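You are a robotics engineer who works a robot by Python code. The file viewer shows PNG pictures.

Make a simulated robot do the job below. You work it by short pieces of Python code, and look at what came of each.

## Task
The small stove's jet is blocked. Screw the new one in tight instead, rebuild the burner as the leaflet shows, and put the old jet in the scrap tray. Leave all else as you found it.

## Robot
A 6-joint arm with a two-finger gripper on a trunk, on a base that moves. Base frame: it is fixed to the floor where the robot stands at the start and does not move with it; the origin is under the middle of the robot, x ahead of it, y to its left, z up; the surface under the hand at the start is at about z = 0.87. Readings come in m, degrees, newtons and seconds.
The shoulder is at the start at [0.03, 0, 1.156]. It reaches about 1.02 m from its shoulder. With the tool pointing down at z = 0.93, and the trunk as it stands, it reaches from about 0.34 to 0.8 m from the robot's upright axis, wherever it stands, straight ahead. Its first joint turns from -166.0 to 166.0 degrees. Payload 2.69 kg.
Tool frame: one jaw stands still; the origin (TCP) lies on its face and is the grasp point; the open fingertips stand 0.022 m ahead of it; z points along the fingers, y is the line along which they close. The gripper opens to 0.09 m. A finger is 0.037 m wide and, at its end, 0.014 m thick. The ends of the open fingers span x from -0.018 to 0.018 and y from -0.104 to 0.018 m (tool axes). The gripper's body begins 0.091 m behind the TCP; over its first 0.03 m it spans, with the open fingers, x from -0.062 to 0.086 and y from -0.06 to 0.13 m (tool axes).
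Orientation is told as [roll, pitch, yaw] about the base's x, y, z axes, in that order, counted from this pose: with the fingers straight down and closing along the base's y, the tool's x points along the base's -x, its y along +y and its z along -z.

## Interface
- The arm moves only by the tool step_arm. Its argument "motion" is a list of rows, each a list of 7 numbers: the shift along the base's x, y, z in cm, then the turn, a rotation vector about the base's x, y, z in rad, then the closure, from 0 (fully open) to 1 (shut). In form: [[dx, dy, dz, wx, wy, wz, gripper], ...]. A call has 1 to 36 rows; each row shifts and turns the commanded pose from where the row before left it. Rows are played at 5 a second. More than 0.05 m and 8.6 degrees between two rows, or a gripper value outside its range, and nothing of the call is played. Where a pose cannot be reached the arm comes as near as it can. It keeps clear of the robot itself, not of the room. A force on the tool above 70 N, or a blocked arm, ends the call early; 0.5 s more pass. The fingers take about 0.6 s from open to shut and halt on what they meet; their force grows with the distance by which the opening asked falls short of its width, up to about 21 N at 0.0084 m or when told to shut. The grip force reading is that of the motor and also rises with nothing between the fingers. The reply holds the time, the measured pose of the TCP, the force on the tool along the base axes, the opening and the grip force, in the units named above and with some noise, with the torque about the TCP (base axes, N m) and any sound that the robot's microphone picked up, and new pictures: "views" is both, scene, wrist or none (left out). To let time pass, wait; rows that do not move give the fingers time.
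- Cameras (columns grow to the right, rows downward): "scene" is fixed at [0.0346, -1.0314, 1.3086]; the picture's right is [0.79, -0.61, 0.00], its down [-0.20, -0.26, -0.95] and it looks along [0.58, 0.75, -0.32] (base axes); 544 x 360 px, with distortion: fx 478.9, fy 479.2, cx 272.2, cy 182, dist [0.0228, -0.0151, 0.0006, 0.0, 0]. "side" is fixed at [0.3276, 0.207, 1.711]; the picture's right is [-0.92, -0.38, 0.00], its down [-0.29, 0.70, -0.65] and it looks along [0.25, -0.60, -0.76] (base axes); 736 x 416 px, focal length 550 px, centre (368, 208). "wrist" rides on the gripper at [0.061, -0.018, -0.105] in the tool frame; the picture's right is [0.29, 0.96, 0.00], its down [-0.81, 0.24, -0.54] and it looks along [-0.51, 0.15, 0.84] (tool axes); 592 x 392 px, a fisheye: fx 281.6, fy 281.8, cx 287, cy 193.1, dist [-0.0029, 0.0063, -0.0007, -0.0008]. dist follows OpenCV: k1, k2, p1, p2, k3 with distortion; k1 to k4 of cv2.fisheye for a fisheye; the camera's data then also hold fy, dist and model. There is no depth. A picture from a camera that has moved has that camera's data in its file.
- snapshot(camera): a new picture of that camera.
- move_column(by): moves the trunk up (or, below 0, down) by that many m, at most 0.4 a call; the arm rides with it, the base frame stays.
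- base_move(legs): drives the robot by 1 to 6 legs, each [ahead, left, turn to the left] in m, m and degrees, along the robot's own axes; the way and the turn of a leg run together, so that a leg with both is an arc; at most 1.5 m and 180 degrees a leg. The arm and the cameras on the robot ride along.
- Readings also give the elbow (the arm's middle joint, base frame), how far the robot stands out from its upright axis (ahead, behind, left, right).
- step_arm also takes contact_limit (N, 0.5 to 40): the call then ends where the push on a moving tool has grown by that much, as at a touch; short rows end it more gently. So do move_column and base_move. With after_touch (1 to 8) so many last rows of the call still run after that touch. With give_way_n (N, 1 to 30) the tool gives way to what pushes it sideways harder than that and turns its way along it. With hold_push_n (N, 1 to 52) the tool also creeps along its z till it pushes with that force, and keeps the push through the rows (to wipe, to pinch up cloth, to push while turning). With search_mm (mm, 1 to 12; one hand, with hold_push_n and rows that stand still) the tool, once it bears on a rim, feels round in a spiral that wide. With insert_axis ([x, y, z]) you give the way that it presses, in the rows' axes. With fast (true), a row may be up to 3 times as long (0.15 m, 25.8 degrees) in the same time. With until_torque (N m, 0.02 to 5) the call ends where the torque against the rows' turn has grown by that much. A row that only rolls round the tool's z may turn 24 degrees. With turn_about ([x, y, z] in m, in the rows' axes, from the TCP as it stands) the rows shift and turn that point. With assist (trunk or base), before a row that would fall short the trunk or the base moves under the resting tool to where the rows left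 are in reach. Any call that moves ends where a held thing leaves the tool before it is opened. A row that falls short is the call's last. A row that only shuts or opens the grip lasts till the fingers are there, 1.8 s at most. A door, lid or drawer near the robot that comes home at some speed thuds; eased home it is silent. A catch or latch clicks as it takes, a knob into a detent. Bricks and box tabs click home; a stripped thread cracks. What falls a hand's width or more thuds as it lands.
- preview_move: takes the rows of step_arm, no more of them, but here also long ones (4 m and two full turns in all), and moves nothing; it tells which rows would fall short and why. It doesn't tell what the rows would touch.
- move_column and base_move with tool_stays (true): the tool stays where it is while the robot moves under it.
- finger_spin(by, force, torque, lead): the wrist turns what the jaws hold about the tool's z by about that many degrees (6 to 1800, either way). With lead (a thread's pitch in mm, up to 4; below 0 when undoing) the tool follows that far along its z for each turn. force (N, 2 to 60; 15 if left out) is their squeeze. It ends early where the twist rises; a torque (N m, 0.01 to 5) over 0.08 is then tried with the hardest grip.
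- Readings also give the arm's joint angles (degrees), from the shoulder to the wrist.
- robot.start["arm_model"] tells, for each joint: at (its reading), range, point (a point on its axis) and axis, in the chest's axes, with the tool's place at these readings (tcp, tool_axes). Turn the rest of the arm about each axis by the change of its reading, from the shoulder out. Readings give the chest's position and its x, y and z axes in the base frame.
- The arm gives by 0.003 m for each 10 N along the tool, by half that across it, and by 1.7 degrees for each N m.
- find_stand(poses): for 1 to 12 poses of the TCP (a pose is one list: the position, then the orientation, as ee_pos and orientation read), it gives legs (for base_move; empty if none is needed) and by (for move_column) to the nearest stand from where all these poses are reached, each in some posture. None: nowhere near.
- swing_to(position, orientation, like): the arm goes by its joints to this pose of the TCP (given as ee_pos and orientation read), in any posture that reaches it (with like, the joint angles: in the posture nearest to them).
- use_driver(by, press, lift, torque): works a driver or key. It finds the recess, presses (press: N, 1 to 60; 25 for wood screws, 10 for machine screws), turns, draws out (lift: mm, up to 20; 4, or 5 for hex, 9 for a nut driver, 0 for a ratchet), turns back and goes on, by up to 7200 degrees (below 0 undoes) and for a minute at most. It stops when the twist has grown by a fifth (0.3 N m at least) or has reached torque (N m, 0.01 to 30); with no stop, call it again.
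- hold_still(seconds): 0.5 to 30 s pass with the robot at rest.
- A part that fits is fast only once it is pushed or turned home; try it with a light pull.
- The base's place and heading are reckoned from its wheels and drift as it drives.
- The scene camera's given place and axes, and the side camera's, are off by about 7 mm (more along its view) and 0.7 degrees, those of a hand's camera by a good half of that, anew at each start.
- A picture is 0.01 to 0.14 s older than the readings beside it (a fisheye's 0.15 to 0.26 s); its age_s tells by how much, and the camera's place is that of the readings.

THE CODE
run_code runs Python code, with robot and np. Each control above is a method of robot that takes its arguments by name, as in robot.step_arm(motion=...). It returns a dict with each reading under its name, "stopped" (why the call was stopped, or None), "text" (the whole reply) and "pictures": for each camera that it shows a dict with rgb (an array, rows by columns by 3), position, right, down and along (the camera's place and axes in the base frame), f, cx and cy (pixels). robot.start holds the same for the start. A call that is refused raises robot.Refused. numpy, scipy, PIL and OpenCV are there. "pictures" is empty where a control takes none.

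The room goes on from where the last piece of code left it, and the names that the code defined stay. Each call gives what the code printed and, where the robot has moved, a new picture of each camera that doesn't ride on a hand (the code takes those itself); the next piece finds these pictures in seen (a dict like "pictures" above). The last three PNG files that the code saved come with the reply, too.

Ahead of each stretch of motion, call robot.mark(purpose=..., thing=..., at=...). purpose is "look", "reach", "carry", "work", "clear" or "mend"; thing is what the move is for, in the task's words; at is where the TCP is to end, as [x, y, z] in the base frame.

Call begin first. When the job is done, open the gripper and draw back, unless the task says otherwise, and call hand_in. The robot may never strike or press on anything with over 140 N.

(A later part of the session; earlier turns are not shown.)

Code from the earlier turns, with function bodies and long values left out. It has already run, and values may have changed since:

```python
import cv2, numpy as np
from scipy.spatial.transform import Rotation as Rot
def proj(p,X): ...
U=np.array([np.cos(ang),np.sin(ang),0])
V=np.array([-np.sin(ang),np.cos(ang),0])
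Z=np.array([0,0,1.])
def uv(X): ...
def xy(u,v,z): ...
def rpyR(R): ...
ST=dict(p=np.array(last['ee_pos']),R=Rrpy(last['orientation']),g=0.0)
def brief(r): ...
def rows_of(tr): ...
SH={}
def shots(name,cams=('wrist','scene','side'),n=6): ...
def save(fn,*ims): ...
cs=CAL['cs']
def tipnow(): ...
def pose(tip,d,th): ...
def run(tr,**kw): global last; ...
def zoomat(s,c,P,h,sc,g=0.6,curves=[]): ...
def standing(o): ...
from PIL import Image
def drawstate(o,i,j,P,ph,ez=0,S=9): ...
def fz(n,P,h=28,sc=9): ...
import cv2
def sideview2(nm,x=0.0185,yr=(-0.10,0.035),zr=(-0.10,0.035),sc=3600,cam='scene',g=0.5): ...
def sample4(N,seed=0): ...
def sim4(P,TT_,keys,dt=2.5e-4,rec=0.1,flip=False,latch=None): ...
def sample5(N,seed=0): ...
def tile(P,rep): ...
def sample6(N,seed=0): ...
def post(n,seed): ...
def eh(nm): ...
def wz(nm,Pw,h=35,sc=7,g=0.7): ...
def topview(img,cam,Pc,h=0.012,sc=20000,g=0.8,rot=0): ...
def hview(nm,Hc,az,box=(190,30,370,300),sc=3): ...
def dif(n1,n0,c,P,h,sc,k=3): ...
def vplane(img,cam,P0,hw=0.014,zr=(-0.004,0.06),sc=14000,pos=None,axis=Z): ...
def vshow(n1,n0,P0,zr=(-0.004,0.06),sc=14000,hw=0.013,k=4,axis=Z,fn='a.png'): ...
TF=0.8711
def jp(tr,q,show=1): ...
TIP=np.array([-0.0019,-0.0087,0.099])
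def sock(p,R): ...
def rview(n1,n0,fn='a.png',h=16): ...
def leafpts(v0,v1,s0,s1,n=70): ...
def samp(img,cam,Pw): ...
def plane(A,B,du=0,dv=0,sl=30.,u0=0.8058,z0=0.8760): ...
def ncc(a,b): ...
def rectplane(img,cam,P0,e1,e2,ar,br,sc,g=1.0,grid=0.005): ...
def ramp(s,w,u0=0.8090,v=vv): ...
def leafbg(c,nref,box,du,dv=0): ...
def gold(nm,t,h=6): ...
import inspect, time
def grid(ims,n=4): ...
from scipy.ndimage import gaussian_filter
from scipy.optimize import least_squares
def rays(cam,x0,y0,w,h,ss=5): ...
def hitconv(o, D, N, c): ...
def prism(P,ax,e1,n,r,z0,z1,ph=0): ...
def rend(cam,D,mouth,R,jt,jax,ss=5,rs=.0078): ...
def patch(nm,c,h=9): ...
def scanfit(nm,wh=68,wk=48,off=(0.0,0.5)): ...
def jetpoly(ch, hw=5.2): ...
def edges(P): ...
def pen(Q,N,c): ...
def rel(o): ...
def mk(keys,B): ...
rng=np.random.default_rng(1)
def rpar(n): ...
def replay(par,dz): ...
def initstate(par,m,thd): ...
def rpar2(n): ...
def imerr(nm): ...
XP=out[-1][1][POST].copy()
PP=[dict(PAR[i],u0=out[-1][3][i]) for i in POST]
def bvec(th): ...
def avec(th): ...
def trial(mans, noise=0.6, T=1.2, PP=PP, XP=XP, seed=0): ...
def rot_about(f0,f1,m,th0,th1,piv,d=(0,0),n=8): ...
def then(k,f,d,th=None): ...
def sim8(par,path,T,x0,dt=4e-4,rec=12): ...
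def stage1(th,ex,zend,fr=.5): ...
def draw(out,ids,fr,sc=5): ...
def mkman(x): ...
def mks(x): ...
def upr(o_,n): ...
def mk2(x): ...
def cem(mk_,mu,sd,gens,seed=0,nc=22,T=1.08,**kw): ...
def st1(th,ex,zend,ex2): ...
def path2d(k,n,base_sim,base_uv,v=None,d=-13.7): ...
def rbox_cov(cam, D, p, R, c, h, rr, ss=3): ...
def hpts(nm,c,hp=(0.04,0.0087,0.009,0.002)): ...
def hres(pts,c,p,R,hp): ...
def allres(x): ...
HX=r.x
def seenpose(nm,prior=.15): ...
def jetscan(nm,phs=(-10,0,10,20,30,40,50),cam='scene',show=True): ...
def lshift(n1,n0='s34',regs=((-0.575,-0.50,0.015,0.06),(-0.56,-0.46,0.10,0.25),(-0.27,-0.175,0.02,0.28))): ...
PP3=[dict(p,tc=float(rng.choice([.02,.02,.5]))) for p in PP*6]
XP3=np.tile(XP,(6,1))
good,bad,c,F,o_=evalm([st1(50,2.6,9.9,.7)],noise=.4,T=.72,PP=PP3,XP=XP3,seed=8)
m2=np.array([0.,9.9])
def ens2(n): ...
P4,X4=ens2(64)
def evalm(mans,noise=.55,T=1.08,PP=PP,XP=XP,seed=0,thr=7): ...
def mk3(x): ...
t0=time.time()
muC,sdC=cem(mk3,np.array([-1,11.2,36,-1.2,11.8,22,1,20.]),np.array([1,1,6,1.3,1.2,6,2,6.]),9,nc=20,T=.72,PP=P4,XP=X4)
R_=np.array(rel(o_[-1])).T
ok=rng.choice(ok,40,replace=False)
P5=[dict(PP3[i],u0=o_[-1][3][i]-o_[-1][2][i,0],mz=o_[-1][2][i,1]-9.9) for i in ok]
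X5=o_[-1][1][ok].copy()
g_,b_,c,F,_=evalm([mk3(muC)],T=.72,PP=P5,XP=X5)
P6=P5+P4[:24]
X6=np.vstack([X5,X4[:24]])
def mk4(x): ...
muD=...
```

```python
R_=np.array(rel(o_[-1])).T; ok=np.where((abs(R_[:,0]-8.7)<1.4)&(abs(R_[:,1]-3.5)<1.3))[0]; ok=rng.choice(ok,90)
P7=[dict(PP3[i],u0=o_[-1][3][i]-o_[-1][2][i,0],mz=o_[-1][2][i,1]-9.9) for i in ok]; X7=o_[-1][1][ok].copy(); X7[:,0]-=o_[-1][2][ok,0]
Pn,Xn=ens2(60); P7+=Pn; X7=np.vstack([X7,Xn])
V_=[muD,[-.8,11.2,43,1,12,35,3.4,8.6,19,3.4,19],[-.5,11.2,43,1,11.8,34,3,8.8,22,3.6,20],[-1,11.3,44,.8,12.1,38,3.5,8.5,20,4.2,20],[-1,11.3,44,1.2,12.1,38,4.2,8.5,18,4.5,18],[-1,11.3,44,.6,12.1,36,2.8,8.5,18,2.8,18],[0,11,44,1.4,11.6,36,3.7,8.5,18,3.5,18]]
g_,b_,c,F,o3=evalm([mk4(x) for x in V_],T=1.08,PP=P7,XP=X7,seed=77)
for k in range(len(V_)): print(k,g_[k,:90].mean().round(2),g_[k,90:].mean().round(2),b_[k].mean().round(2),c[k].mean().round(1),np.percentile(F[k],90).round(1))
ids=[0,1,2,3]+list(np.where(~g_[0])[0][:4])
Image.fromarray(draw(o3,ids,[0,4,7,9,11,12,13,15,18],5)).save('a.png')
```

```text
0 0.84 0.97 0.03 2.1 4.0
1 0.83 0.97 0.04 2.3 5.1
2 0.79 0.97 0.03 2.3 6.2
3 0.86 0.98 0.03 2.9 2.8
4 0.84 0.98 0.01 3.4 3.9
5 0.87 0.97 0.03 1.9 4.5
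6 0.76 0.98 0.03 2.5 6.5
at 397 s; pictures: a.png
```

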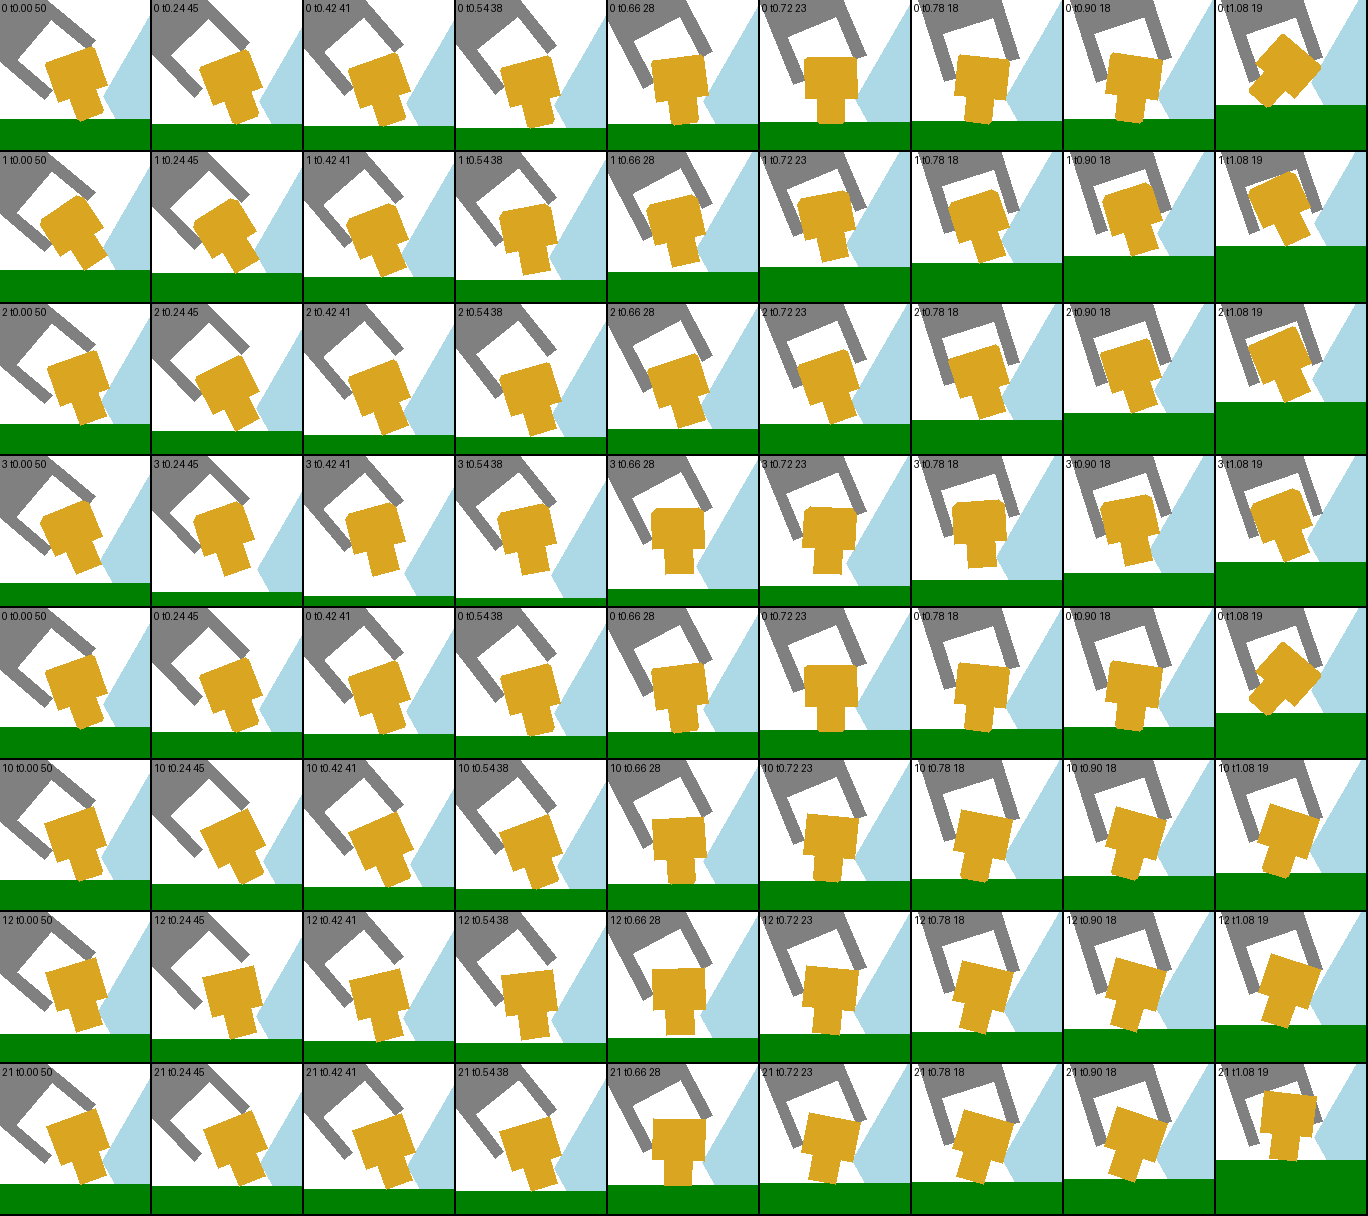

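```python
base2=np.array([0.8151,-0.478,0.8810])
k=[(0,-.4,10.5,50),(0,-.9,11.3,44),(0,.5,12.0,36),(0,1.5,10.6,28)]
tr=path2d(k,9,m2,base2)
print(robot.preview_move(motion=rows_of(tr))['text'][:200])
robot.mark(purpose='mend',thing='new jet',at=[float(a) for a in tr[-1][0]])
r=run(tr,contact_limit=2.5)
d=shots('s112',n=20); p,R=seenpose('s112'); t=p+R@TIP; print(uv(t),rpyR(R),(t[2]-TF)*1000); lshift('s112')
pc=p+HX[-3:]/1000
save('b.png',zoomat('s112','scene',t,16,22,0.8,sock(pc,R)),zoomat('s112','side',t,12,29,0.8,sock(pc,R)))
```

```text
every row is in reach
t 399.7 pos [0.6417, -0.6473, 0.9742] ori [27.9, -0.1, -103.5] F [-0.7, 0.3, -0.5] T [-0.02, 0.0, -0.02] gap 0.0171 gf 21.1 J [41.9, 52.8, 0.0, 72.5, 25.0, 32.0, 42.6] stop None
   > joints allow a turn about the tool's z of: [130.0, -210.0]
   cmd [ 0.6429 -0.6468  0.9732] [  28.     0.  -103.7] err mm [-1.2161 -0.5318  1.0038]
s112 n [20, 22] seen-cmd uvz [ 0.4 -1.   0.4] rms 0.10
[ 0.817  -0.479   0.8821] [  28.     0.  -103.7] 11.029354586055696
s112 (-0.575, -0.5, 0.015, 0.06) [('scene', 17.7, 0.9900000095367432), ('side', 16.9, 0.5199999809265137)]
s112 (-0.56, -0.46, 0.1, 0.25) [('scene', 13.8, 0.8199999928474426), ('side', 16.3, 0.9599999785423279)]
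s112 (-0.27, -0.175, 0.02, 0.28) [('scene', 6.3, 0.1599999964237213), ('side', 5.2, 0.9200000166893005)]
at 400 s; pictures: scene, side, b.png
```

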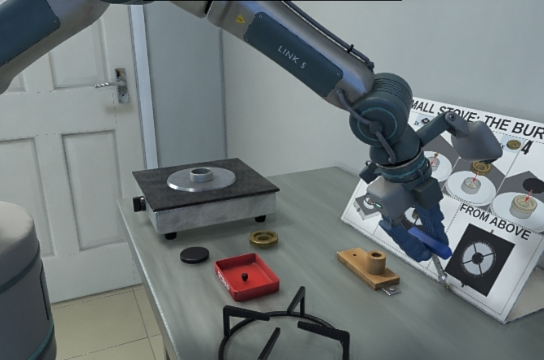

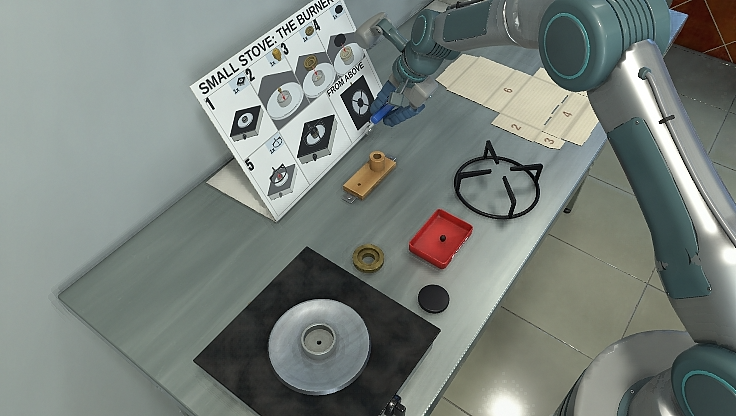

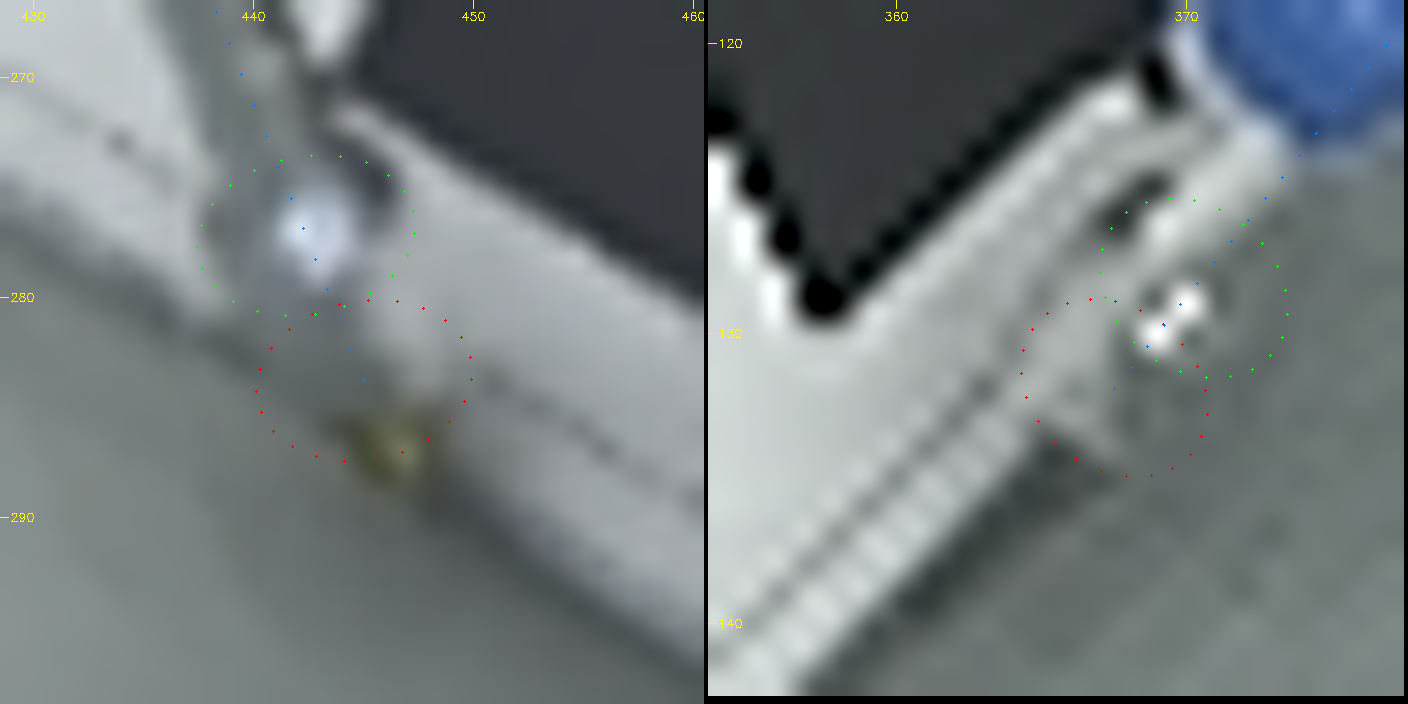

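```python
A2=jetscan('s112',(-20,-10,0,10,20,30))
Image.fromarray(A2).save('a.png')
nm='s112'; p,R=seenpose(nm); t=p+R@TIP+HX[-3:]/1000
for c in ('scene','side'):
    q=proj(cs[c],t)[0]; x0,y0=int(q[0])-6,int(q[1])-3; im=SH[nm][c]['rgb'].astype(int)
    print(nm,q.round(1),np.arange(x0,x0+14))
    for y in range(y0,y0+12): print(y,' '.join('%3d'%a for a in im[y,x0:x0+14].mean(1)),' | ',' '.join('%3d'%a for a in (im[y,x0:x0+14,0]-im[y,x0:x0+14,2])))
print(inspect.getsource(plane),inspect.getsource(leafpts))
```

```text
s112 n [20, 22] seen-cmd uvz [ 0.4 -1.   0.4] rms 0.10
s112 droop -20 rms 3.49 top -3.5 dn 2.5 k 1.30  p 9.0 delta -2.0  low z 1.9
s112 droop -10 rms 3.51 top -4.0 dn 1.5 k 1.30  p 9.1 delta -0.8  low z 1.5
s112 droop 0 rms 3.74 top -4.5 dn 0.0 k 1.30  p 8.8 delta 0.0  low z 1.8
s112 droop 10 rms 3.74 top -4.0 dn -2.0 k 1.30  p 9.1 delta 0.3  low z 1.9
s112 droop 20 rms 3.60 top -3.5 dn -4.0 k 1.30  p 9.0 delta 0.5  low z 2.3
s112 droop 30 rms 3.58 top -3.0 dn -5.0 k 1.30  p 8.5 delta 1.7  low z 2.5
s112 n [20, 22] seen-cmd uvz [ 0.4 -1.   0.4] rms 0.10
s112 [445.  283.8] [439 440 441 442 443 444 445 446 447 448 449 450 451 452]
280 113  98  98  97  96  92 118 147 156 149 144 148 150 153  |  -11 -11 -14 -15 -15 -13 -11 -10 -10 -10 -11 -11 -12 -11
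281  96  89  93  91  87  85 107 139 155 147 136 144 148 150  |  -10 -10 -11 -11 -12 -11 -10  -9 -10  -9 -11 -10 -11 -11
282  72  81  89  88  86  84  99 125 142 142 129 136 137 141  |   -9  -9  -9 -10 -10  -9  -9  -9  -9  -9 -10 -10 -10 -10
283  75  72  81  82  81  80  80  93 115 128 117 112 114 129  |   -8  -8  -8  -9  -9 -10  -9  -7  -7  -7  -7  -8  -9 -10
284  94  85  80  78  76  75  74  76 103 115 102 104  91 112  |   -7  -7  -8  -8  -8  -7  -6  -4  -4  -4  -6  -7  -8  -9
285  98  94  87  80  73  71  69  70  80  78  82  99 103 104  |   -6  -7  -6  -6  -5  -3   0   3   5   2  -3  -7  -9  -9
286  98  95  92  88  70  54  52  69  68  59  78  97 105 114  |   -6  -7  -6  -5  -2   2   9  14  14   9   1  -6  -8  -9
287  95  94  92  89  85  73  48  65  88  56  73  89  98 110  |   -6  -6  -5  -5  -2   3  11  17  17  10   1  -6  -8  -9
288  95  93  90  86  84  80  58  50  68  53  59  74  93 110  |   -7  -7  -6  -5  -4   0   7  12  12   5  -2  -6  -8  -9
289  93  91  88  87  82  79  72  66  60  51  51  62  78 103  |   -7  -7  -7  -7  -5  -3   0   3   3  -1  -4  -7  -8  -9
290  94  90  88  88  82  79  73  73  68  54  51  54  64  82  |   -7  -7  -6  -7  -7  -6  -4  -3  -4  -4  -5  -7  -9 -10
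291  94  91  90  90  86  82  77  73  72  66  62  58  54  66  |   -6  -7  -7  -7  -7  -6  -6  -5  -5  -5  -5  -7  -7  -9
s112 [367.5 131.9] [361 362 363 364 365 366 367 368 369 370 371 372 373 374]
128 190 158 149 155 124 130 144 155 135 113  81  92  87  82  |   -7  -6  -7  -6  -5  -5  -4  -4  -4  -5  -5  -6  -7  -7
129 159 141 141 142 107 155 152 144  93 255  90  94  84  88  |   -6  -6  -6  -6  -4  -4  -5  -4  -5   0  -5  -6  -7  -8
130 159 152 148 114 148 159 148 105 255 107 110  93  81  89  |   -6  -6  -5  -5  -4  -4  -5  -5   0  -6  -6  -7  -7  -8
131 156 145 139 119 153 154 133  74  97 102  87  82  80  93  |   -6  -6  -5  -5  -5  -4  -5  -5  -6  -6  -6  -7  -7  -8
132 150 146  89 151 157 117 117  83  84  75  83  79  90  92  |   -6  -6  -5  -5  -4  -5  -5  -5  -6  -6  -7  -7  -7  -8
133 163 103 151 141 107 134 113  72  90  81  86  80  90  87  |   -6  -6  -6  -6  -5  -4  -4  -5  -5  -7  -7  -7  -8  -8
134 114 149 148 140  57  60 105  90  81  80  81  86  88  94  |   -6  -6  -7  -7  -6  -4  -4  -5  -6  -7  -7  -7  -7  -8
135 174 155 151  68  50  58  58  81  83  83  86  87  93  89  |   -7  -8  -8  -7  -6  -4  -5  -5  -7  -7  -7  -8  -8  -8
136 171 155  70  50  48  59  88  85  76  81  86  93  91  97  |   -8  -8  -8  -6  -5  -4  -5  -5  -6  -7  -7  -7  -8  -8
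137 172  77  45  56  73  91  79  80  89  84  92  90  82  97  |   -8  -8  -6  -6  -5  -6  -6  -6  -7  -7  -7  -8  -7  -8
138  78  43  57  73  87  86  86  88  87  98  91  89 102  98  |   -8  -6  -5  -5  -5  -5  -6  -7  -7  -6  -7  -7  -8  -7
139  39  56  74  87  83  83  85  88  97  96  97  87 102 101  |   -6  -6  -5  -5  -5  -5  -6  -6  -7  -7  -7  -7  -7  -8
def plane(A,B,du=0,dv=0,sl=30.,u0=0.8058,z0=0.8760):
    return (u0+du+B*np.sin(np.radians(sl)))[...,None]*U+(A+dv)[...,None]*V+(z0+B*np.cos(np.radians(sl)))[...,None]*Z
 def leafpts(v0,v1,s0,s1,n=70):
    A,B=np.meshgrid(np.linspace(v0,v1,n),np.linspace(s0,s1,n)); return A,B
at 400 s; pictures: a.png
```

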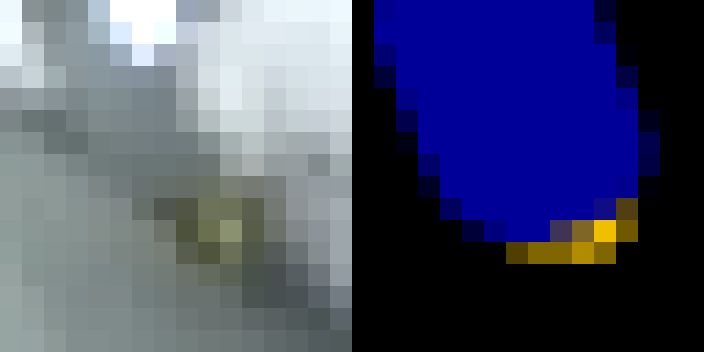

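```python
def fitpose(nm,model,x0_,steps,prior,h=9,cam='scene',wl=.25,mask=None):
    p,R=SP[nm]; m=p+R@TIP+HX[-3:]/1000; q=proj(cs[cam],m)[0]; x0,y0=int(q[0])-h+1,int(q[1])-4; im=SH[nm][cam]['rgb'].astype(float)[y0:y0+2*h-2,x0:x0+2*h]
    D=rays(cs[cam],x0,y0,2*h,2*h-2,6); y=im[...,0]-im[...,2]; L=im.mean(-1); bg=gaussian_filter(np.clip(-5.5-5*(L-40)/110,-11,-5),1.15); msk=np.zeros(y.shape,bool); msk[3:-1,2:-2]=1
    def mod(x):
        mm,jt,jax,rs=model(x,m,R); H,K,S=rend(cs[cam],D,mm,R,jt,jax,6,rs); return H,K,S
    def f(x):
        H,K,S=mod(x); return np.r_[(gaussian_filter(H*x[-2]+K*x[-1],1.17)-(y-bg))[msk]/2,prior(x)]
    r=least_squares(f,x0_,jac=lambda z:np.stack([(f(z+e*s)-f(z-e*s))/(2*s) for e,s in zip(np.eye(len(z)),steps)],1),max_nfev=30)
    H,K,S=mod(r.x); up=lambda A:cv2.resize(A,None,fx=12,fy=12,interpolation=cv2.INTER_NEAREST)
    return r,np.vstack([up(np.clip(im*1.5,0,255).astype(np.uint8)),up((np.dstack([H+K*.7,(H+K*.7)*.8,S*(1-H-K)*.6]).clip(0,1)*255).astype(np.uint8))])
SP={n:seenpose(n) for n in ['s101','s102','s103','s104','s105','s107','s109','s111','s112']}
ims=[]
for nm in ['s101','s102']:
    model=lambda x,m,R:(m-R[:,2]*x[0]/1000,np.array([m[0],m[1],TF])+cs['scene']['right']*x[1]/1000+Z*x[2]/1000,-Z*1.,.0078)
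    r,I=fitpose(nm,model,np.array([1,-1,1,70,50.]),[.25,.25,.25,1,1],lambda x:[]); print(nm,r.x.round(2),np.sqrt(np.mean(r.fun**2))*2); ims.append(I)
for tj in (0,10,20,28,36):
    jax=U*np.sin(np.radians(tj))-Z*np.cos(np.radians(tj))
    model=lambda x,m,R:(m-R[:,2]*x[0]/1000,np.array([m[0],m[1],TF])+U*x[1]/1000+V*x[3]/1000+Z*(x[2]+2.75*np.sin(np.radians(tj)))/1000,jax,.0078)
    r,I=fitpose('s112',model,np.array([2,3,1.5,0,55,40.]),[.25,.25,.25,.25,1,1],lambda x:[(x[0]-1.5)/.7,(x[2]-1.3)/.7,x[3]/.5,(x[4]-55)/12,(x[5]-42)/10]); print(tj,r.x.round(2),'cost %.1f'%r.cost); ims.append(I)
save('a.png',*ims)
```

```text
s101 n [22, 23] seen-cmd uvz [1.  0.  0.7] rms 0.17
s102 n [21, 23] seen-cmd uvz [ 0.2 -0.4  0.4] rms 0.17
s103 n [22, 24] seen-cmd uvz [-0.9 -0.8  0.7] rms 0.18
s104 n [22, 20] seen-cmd uvz [ 0.3 -0.2 -0.2] rms 0.21
s105 n [21, 21] seen-cmd uvz [-0.5  0.7 -0.3] rms 0.19
s107 n [23, 20] seen-cmd uvz [ 0.5  0.  -0.5] rms 0.13
s109 n [24, 20] seen-cmd uvz [-0.3  0.3  0.5] rms 0.15
s111 n [23, 20] seen-cmd uvz [ 0.4  0.4 -0.6] rms 0.15
s112 n [20, 22] seen-cmd uvz [ 0.4 -1.   0.4] rms 0.10
s101 [ 2.04 -1.41  0.67 74.51 44.3 ] 3.685356152338245
s102 [ 2.85 -0.01  0.98 67.06 34.88] 3.953880451135299
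0 [ 2.54  1.81  2.74  0.11 51.8  34.6 ] cost 53.3
10 [ 2.58  2.88  1.77  0.36 52.44 25.87] cost 35.1
20 [ 2.75  3.84  1.9   0.37 47.55 33.7 ] cost 26.9
28 [ 2.75  4.31  2.1   0.34 47.05 41.23] cost 24.5
36 [ 2.64  4.91  2.03  0.57 45.35 46.66] cost 27.1
at 400 s; pictures: a.png
```

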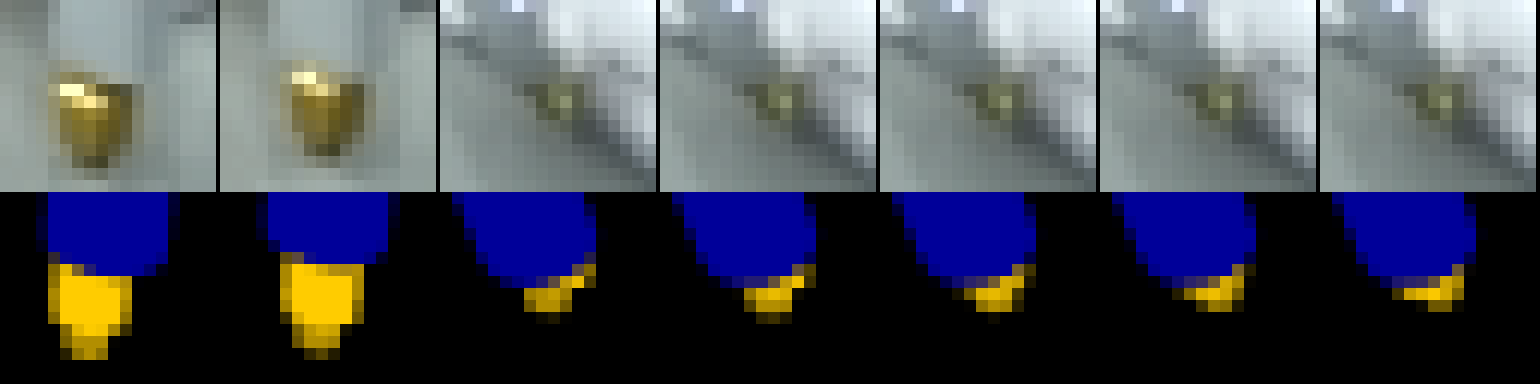

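```python
k=[(0,1.5,10.6,28),(0,3.4,7.4,26.5),(0,4.0,3.8,26.5)]
tr=path2d(k,8,m2,base2)
robot.mark(purpose='mend',thing='new jet',at=[float(a) for a in tr[-1][0]])
r=run(tr,contact_limit=2.5)
d=shots('s113',n=20); p,R=seenpose('s113',.05); t=p+R@TIP; print(uv(t),rpyR(R),(t[2]-TF)*1000); lshift('s113')
pc=p+HX[-3:]/1000-R[:,2]*.0025
save('b.png',zoomat('s113','scene',t,16,22,0.8,sock(pc,R)),zoomat('s113','side',t,12,29,0.8,sock(pc,R)))
```

```text
t 401.4 pos [0.6458, -0.6473, 0.9708] ori [26.1, -0.2, -103.6] F [-1.8, 1.3, -0.5] T [0.05, 0.12, -0.02] gap 0.0171 gf 20.9 J [41.4, 53.9, 0.0, 69.8, 21.4, 34.5, 46.3] stop stopped in row 5: the force on the tool changed by as much as was asked; the commanded pose now lies on the row's line, as far along as the tool got
   > joints allow a turn about the tool's z of: [120.0, -220.0]
   > stopped in row 5: the force on the tool changed by as much as was asked; the commanded pose now lies on the row's line, as far along as the tool got
   cmd [ 0.6477 -0.6479  0.9674] [  26.5    0.  -103.7] err mm [-1.8848  0.6307  3.4196]
   stopped at [ 0.6458 -0.6474  0.9714]
s113 n [19, 22] seen-cmd uvz [ 1.3 -0.3  0.4] rms 0.15
[ 0.8179 -0.4784  0.8791] [  26.1264   -0.15   -103.4981] 7.959481134876323
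s113 (-0.575, -0.5, 0.015, 0.06) [('scene', 19.9, 0.9800000190734863), ('side', 18.8, 0.47999998927116394)]
s113 (-0.56, -0.46, 0.1, 0.25) [('scene', 15.5, 0.800000011920929), ('side', 18.3, 0.949999988079071)]
s113 (-0.27, -0.175, 0.02, 0.28) [('scene', 39.9, 0.14000000059604645), ('side', 5.7, 0.9100000262260437)]
at 401 s; pictures: scene, side, b.png
```

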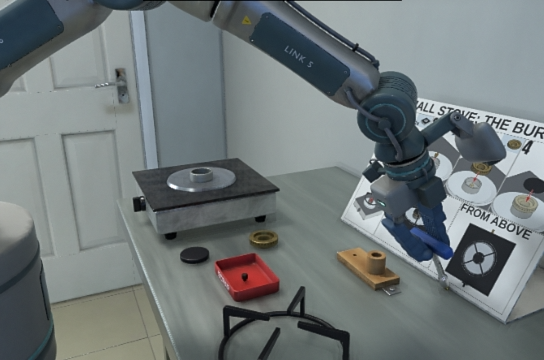

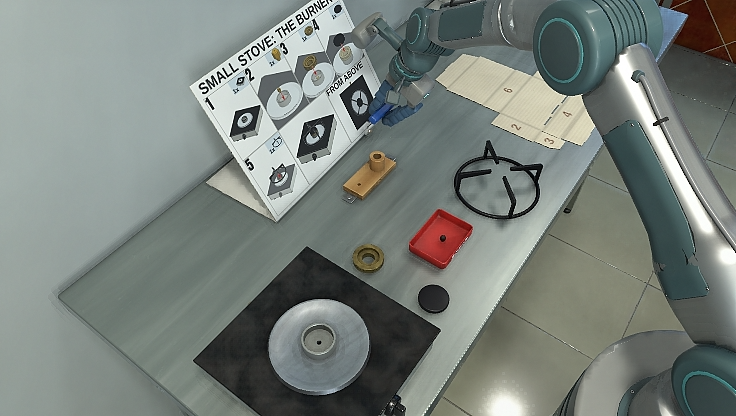

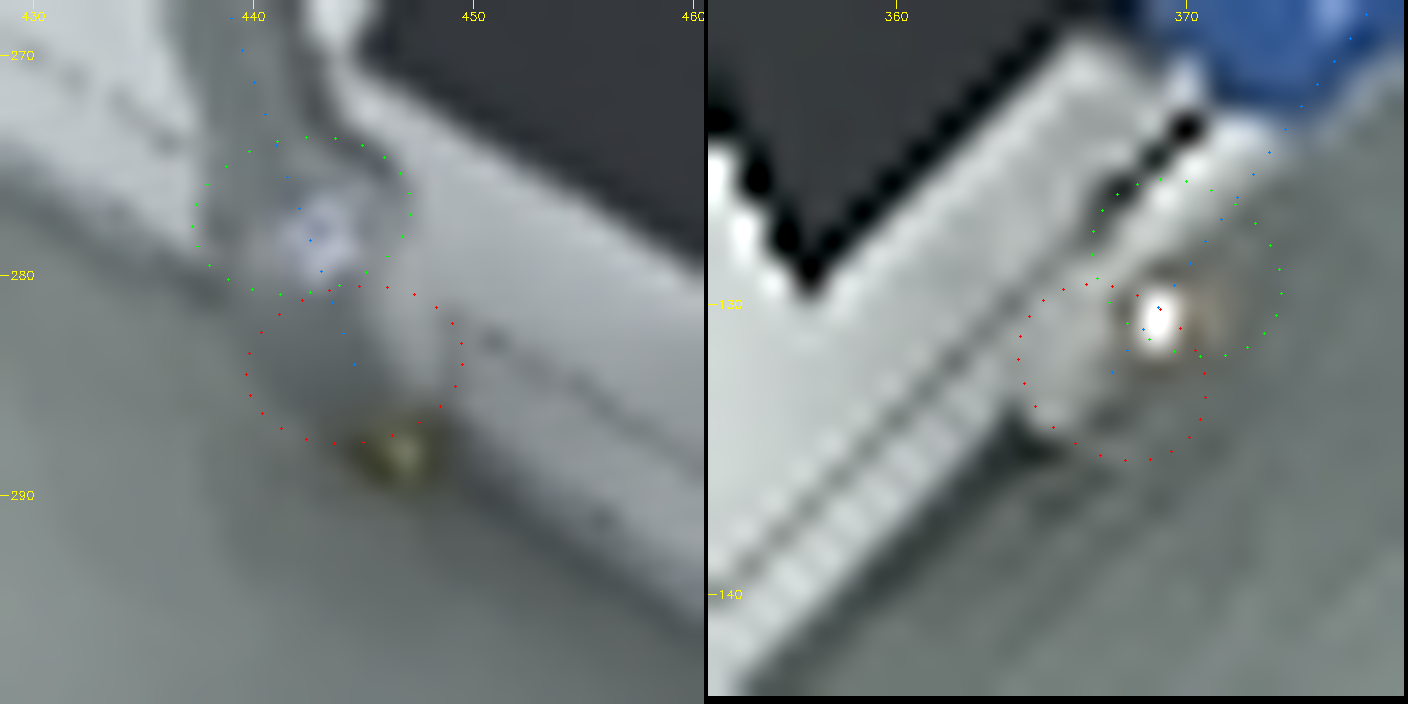

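```python
SP['s113']=seenpose('s113',.05); ims=[]
for nm in ['s103','s105','s109','s111','s112','s113']:
    th=rpyR(SP[nm][1])[0]
    for dr in ((0,) if nm in('s103','s105') else (0,25)):
        tj=th-dr; jax=U*np.sin(np.radians(tj))-Z*np.cos(np.radians(tj))
        model=lambda x,m,R:(m-R[:,2]*x[0]/1000,m+R[:,2]*x[1]/1000+(U*R[2,2]-Z*(R[:,2]@U))*x[2]/1000+V*x[3]/1000,jax,.0078)
        r,I=fitpose(nm,model,np.array([2.5,6 if nm<'s106' else 8,dr/10,0,50,40.]),[.25,.25,.25,.25,1,1],lambda x:[(x[0]-2.5)/.4,x[3]/.5,(x[4]-52)/12,(x[5]-42)/10])
        m=SP[nm][0]+SP[nm][1]@TIP; jt=model(r.x,m,SP[nm][1])[1]
        print(nm,'droop',dr,'short,p,delta,v,wh,wk',r.x.round(1),'cost %.1f'%r.cost,'mouth u %.4f z %.1f'%(uv(m)[0],(m[2]-TF)*1000),'tip u %.4f low z %.1f'%(uv(jt)[0],(jt[2]-TF)*1000-2.75*abs(np.sin(np.radians(tj))))); ims.append(I)
save('a.png',*ims[:6]); save('b.png',*ims[6:])
r=robot.hold_still if False else None
```

```text
s113 n [19, 22] seen-cmd uvz [ 1.3 -0.3  0.4] rms 0.15
s103 droop 0 short,p,delta,v,wh,wk [ 2.4  6.9  0.8 -0.1 21.5  5.9] cost 80.1 mouth u 0.7027 z 5.9 tip u 0.7019 low z -1.0
s105 droop 0 short,p,delta,v,wh,wk [ 2.5  3.   0.8  0.  51.9 40. ] cost 59.8 mouth u 0.8033 z 6.1 tip u 0.8044 low z 1.6
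s109 droop 0 short,p,delta,v,wh,wk [ 2.3  9.3  2.3  0.2 60.5 19.5] cost 39.0 mouth u 0.8218 z 29.0 tip u 0.8281 low z 19.5
s109 droop 25 short,p,delta,v,wh,wk [ 2.9  7.7  4.4  0.  52.8 45.2] cost 25.6 mouth u 0.8218 z 29.0 tip u 0.8255 low z 19.5
s111 droop 0 short,p,delta,v,wh,wk [ 2.4  8.4  2.  -0.2 41.5 38.6] cost 43.4 mouth u 0.8151 z 9.9 tip u 0.8202 low z 0.9
s111 droop 25 short,p,delta,v,wh,wk [ 2.5  8.1  3.5 -0.  43.7 38. ] cost 37.5 mouth u 0.8151 z 9.9 tip u 0.8190 low z 0.9
s112 droop 0 short,p,delta,v,wh,wk [ 2.8  8.1 -0.1  0.  45.6 43.6] cost 22.0 mouth u 0.8170 z 11.0 tip u 0.8209 low z 2.6
s112 droop 25 short,p,delta,v,wh,wk [ 2.6  7.2  1.2 -0.2 39.7 54.8] cost 35.7 mouth u 0.8170 z 11.0 tip u 0.8194 low z 4.0
s113 droop 0 short,p,delta,v,wh,wk [ 2.6  8.5 -0.7  0.3 42.3 39.5] cost 29.0 mouth u 0.8179 z 8.0 tip u 0.8222 low z -0.6
s113 droop 25 short,p,delta,v,wh,wk [ 1.8  8.8  2.9  0.2 64.7  9.1] cost 41.7 mouth u 0.8179 z 8.0 tip u 0.8192 low z -1.3
at 401 s; pictures: a.png, b.png
```

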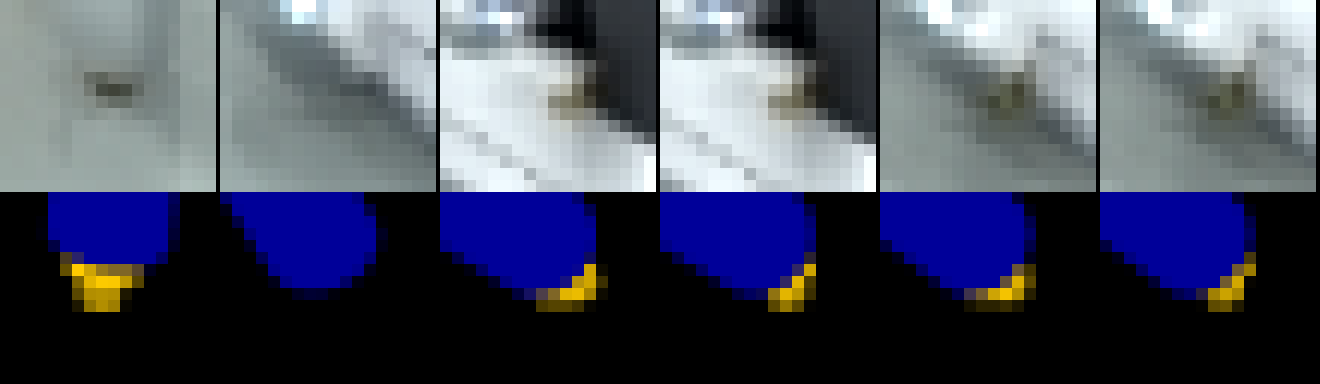

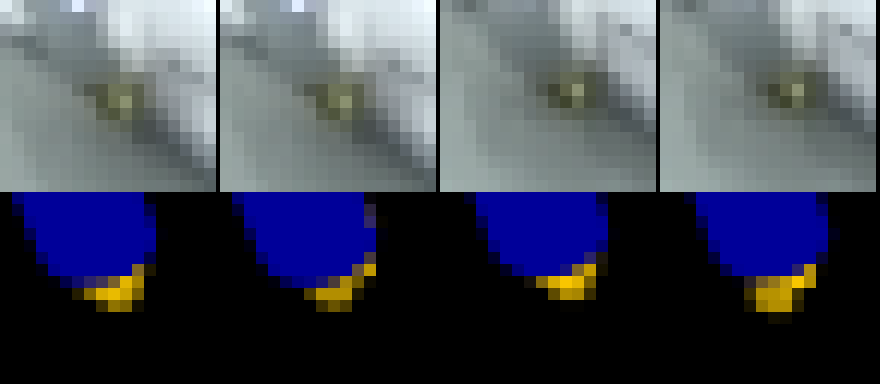

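```python
t=uv(tipnow()); print(t,(t[2]-TF)*1000)
ST['p'],ST['R']=SP['s113'][0]-U*.0005,SP['s113'][1]   # best estimate of where the tool stands
t=uv(tipnow())
tr=[pose(xy(t[0]+.0013*x,-0.478*x+t[1]*(1-x),t[2]-.0046*x),-13.6,26.1-3*x) for x in np.linspace(0,1,7)[1:]]
robot.mark(purpose='mend',thing='new jet',at=[float(a) for a in tr[-1][0]])
r=run(tr,contact_limit=5)
d=shots('s114',n=20); p,R=seenpose('s114',.05); SP['s114']=(p,R); t=p+R@TIP; print(uv(t),rpyR(R),(t[2]-TF)*1000); lshift('s114')
pc=p+HX[-3:]/1000-R[:,2]*.0025
save('b.png',zoomat('s114','scene',t,16,22,0.8,sock(pc,R)),zoomat('s114','side',t,12,29,0.8,sock(pc,R)))
```

```text
[ 0.8165 -0.4781  0.8786] 7.543216167236744
t 403.1 pos [0.6506, -0.6476, 0.9717] ori [24.0, 0.3, -103.6] F [-0.5, -0.4, 1.7] T [-0.05, 0.0, 0.01] gap 0.0171 gf 20.9 J [41.0, 55.2, 0.0, 66.4, 18.2, 38.2, 50.0] stop stopped in row 6: the force on the tool changed by as much as was asked; the commanded pose now lies on the row's line, as far along as the tool got
   > joints allow a turn about the tool's z of: [120.0, -220.0]
   > stopped in row 6: the force on the tool changed by as much as was asked; the commanded pose now lies on the row's line, as far along as the tool got
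   cmd [ 0.6526 -0.6492  0.9689] [  23.1   -0.  -103.6] err mm [-2.0479  1.5959  2.7649]
   stopped at [ 0.6501 -0.6478  0.972 ]
s114 n [19, 23] seen-cmd uvz [ 1.3 -0.3  0.5] rms 0.12
[ 0.8186 -0.4771  0.8785] [  23.9985    0.2514 -103.57  ] 7.4249286519809665
s114 (-0.575, -0.5, 0.015, 0.06) [('scene', 19.2, 0.9900000095367432), ('side', 20.4, 0.3499999940395355)]
s114 (-0.56, -0.46, 0.1, 0.25) [('scene', 15.7, 0.7900000214576721), ('side', 19.3, 0.9300000071525574)]
s114 (-0.27, -0.175, 0.02, 0.28) [('scene', 8.2, 0.12999999523162842), ('side', 9.4, 0.8999999761581421)]
at 403 s; pictures: scene, side, b.png
```

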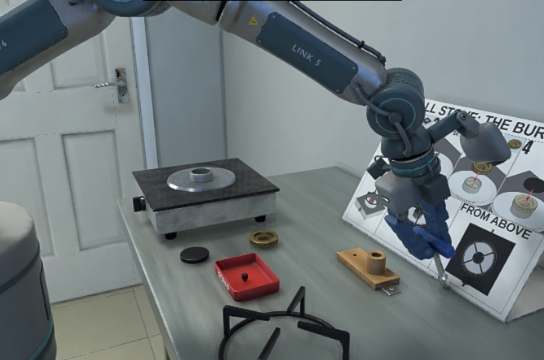

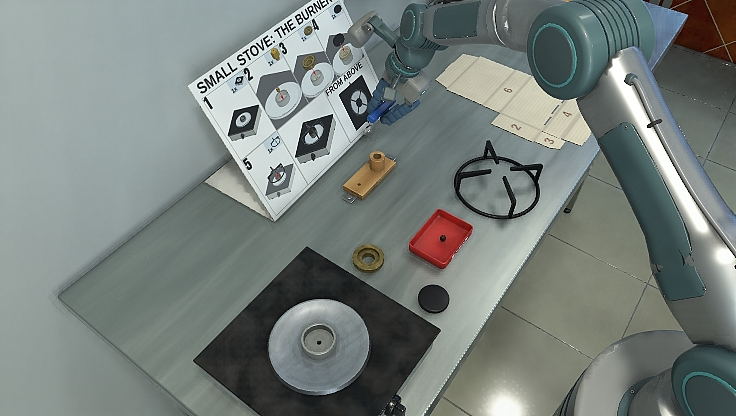

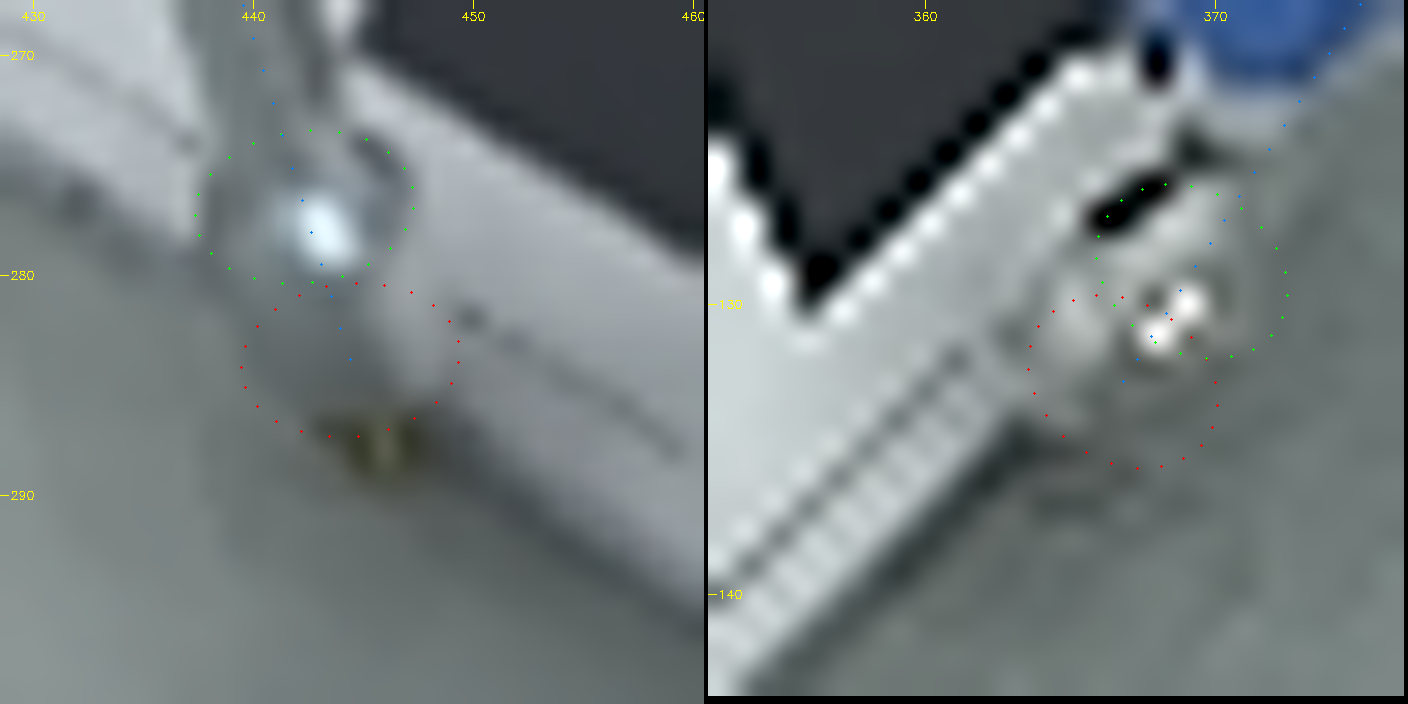

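```python
ST['p']=SP['s114'][0]-U*.0006
ax=ST['R'][:,2]; tv=ST['R']@TIP
angs=[3,5,6,6,6,7,7,7,7,6,4,-4,-8,-10,-10,-10,-10,-8,-4,0,0]; print(sum(angs))
rows=[[0,0,0,*map(float,ax*np.radians(a)),1.0] for a in angs]
print(robot.preview_move(motion=rows,turn_about=[float(x) for x in tv])['text'][:200] if False else robot.preview_move(motion=rows)['text'][:200])
# clearance of hand points from the leaflet during the roll
pts=np.array([[x,y,z] for x in(-.062,.086) for y in(-.06,.13) for z in(-.091,-.121)]+[[.045,-.0087,.003],[-.045,-.0087,.003]])-TIP
for a in (0,20,40,64):
    W_=uv_=np.array([uv(q) for q in (Rot.from_rotvec(ax*np.radians(a)).as_matrix()@ST['R']@pts.T).T]); print(a,((-.866*W_[:,0]+.5*W_[:,2])*1000+6).min().round(0))
robot.mark(purpose='mend',thing='new jet',at=[float(a) for a in ST['p']+ax*.003])
r=robot.step_arm(motion=rows,turn_about=[float(x) for x in tv],hold_push_n=3); last=r; brief(r); ST['p']=ST['p']+ax*((np.array(r['ee_pos'])-ST['p'])@ax)
d=shots('s115',n=20); p,R=seenpose('s115',.05); SP['s115']=(p,R); t=p+R@TIP; print(uv(t),rpyR(R),(t[2]-TF)*1000); lshift('s115')
pc=p+HX[-3:]/1000-R[:,2]*.0025
save('b.png',zoomat('s115','scene',t,16,22,0.8,sock(pc,R)),zoomat('s115','side',t,12,29,0.8,sock(pc,R)))
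```

```text
0
every row is in reach
0 78.0
20 66.0
40 64.0
64 59.0
t 407.4 pos [0.6487, -0.6472, 0.9723] ori [23.7, 0.3, -103.7] F [-0.2, 0.4, 2.8] T [0.0, -0.12, -0.03] gap 0.0171 gf 21.3 J [41.0, 55.3, 0.0, 66.2, 18.0, 38.5, 50.2] stop None
   > mean force: [-0.02, 0.02, 2.03]
   > joints allow a turn about the tool's z of: [120.0, -220.0]
s115 n [19, 23] seen-cmd uvz [ 0.2 -0.7 -0.7] rms 0.15
[ 0.8179 -0.4778  0.8784] [  23.9985    0.2514 -103.57  ] 7.32519170183199
s115 (-0.575, -0.5, 0.015, 0.06) [('scene', 19.2, 0.9900000095367432), ('side', 20.4, 0.3700000047683716)]
s115 (-0.56, -0.46, 0.1, 0.25) [('scene', 15.7, 0.7900000214576721), ('side', 19.3, 0.9300000071525574)]
s115 (-0.27, -0.175, 0.02, 0.28) [('scene', 8.2, 0.11999999731779099), ('side', 9.4, 0.8999999761581421)]
at 407 s; pictures: scene, side, b.png
```

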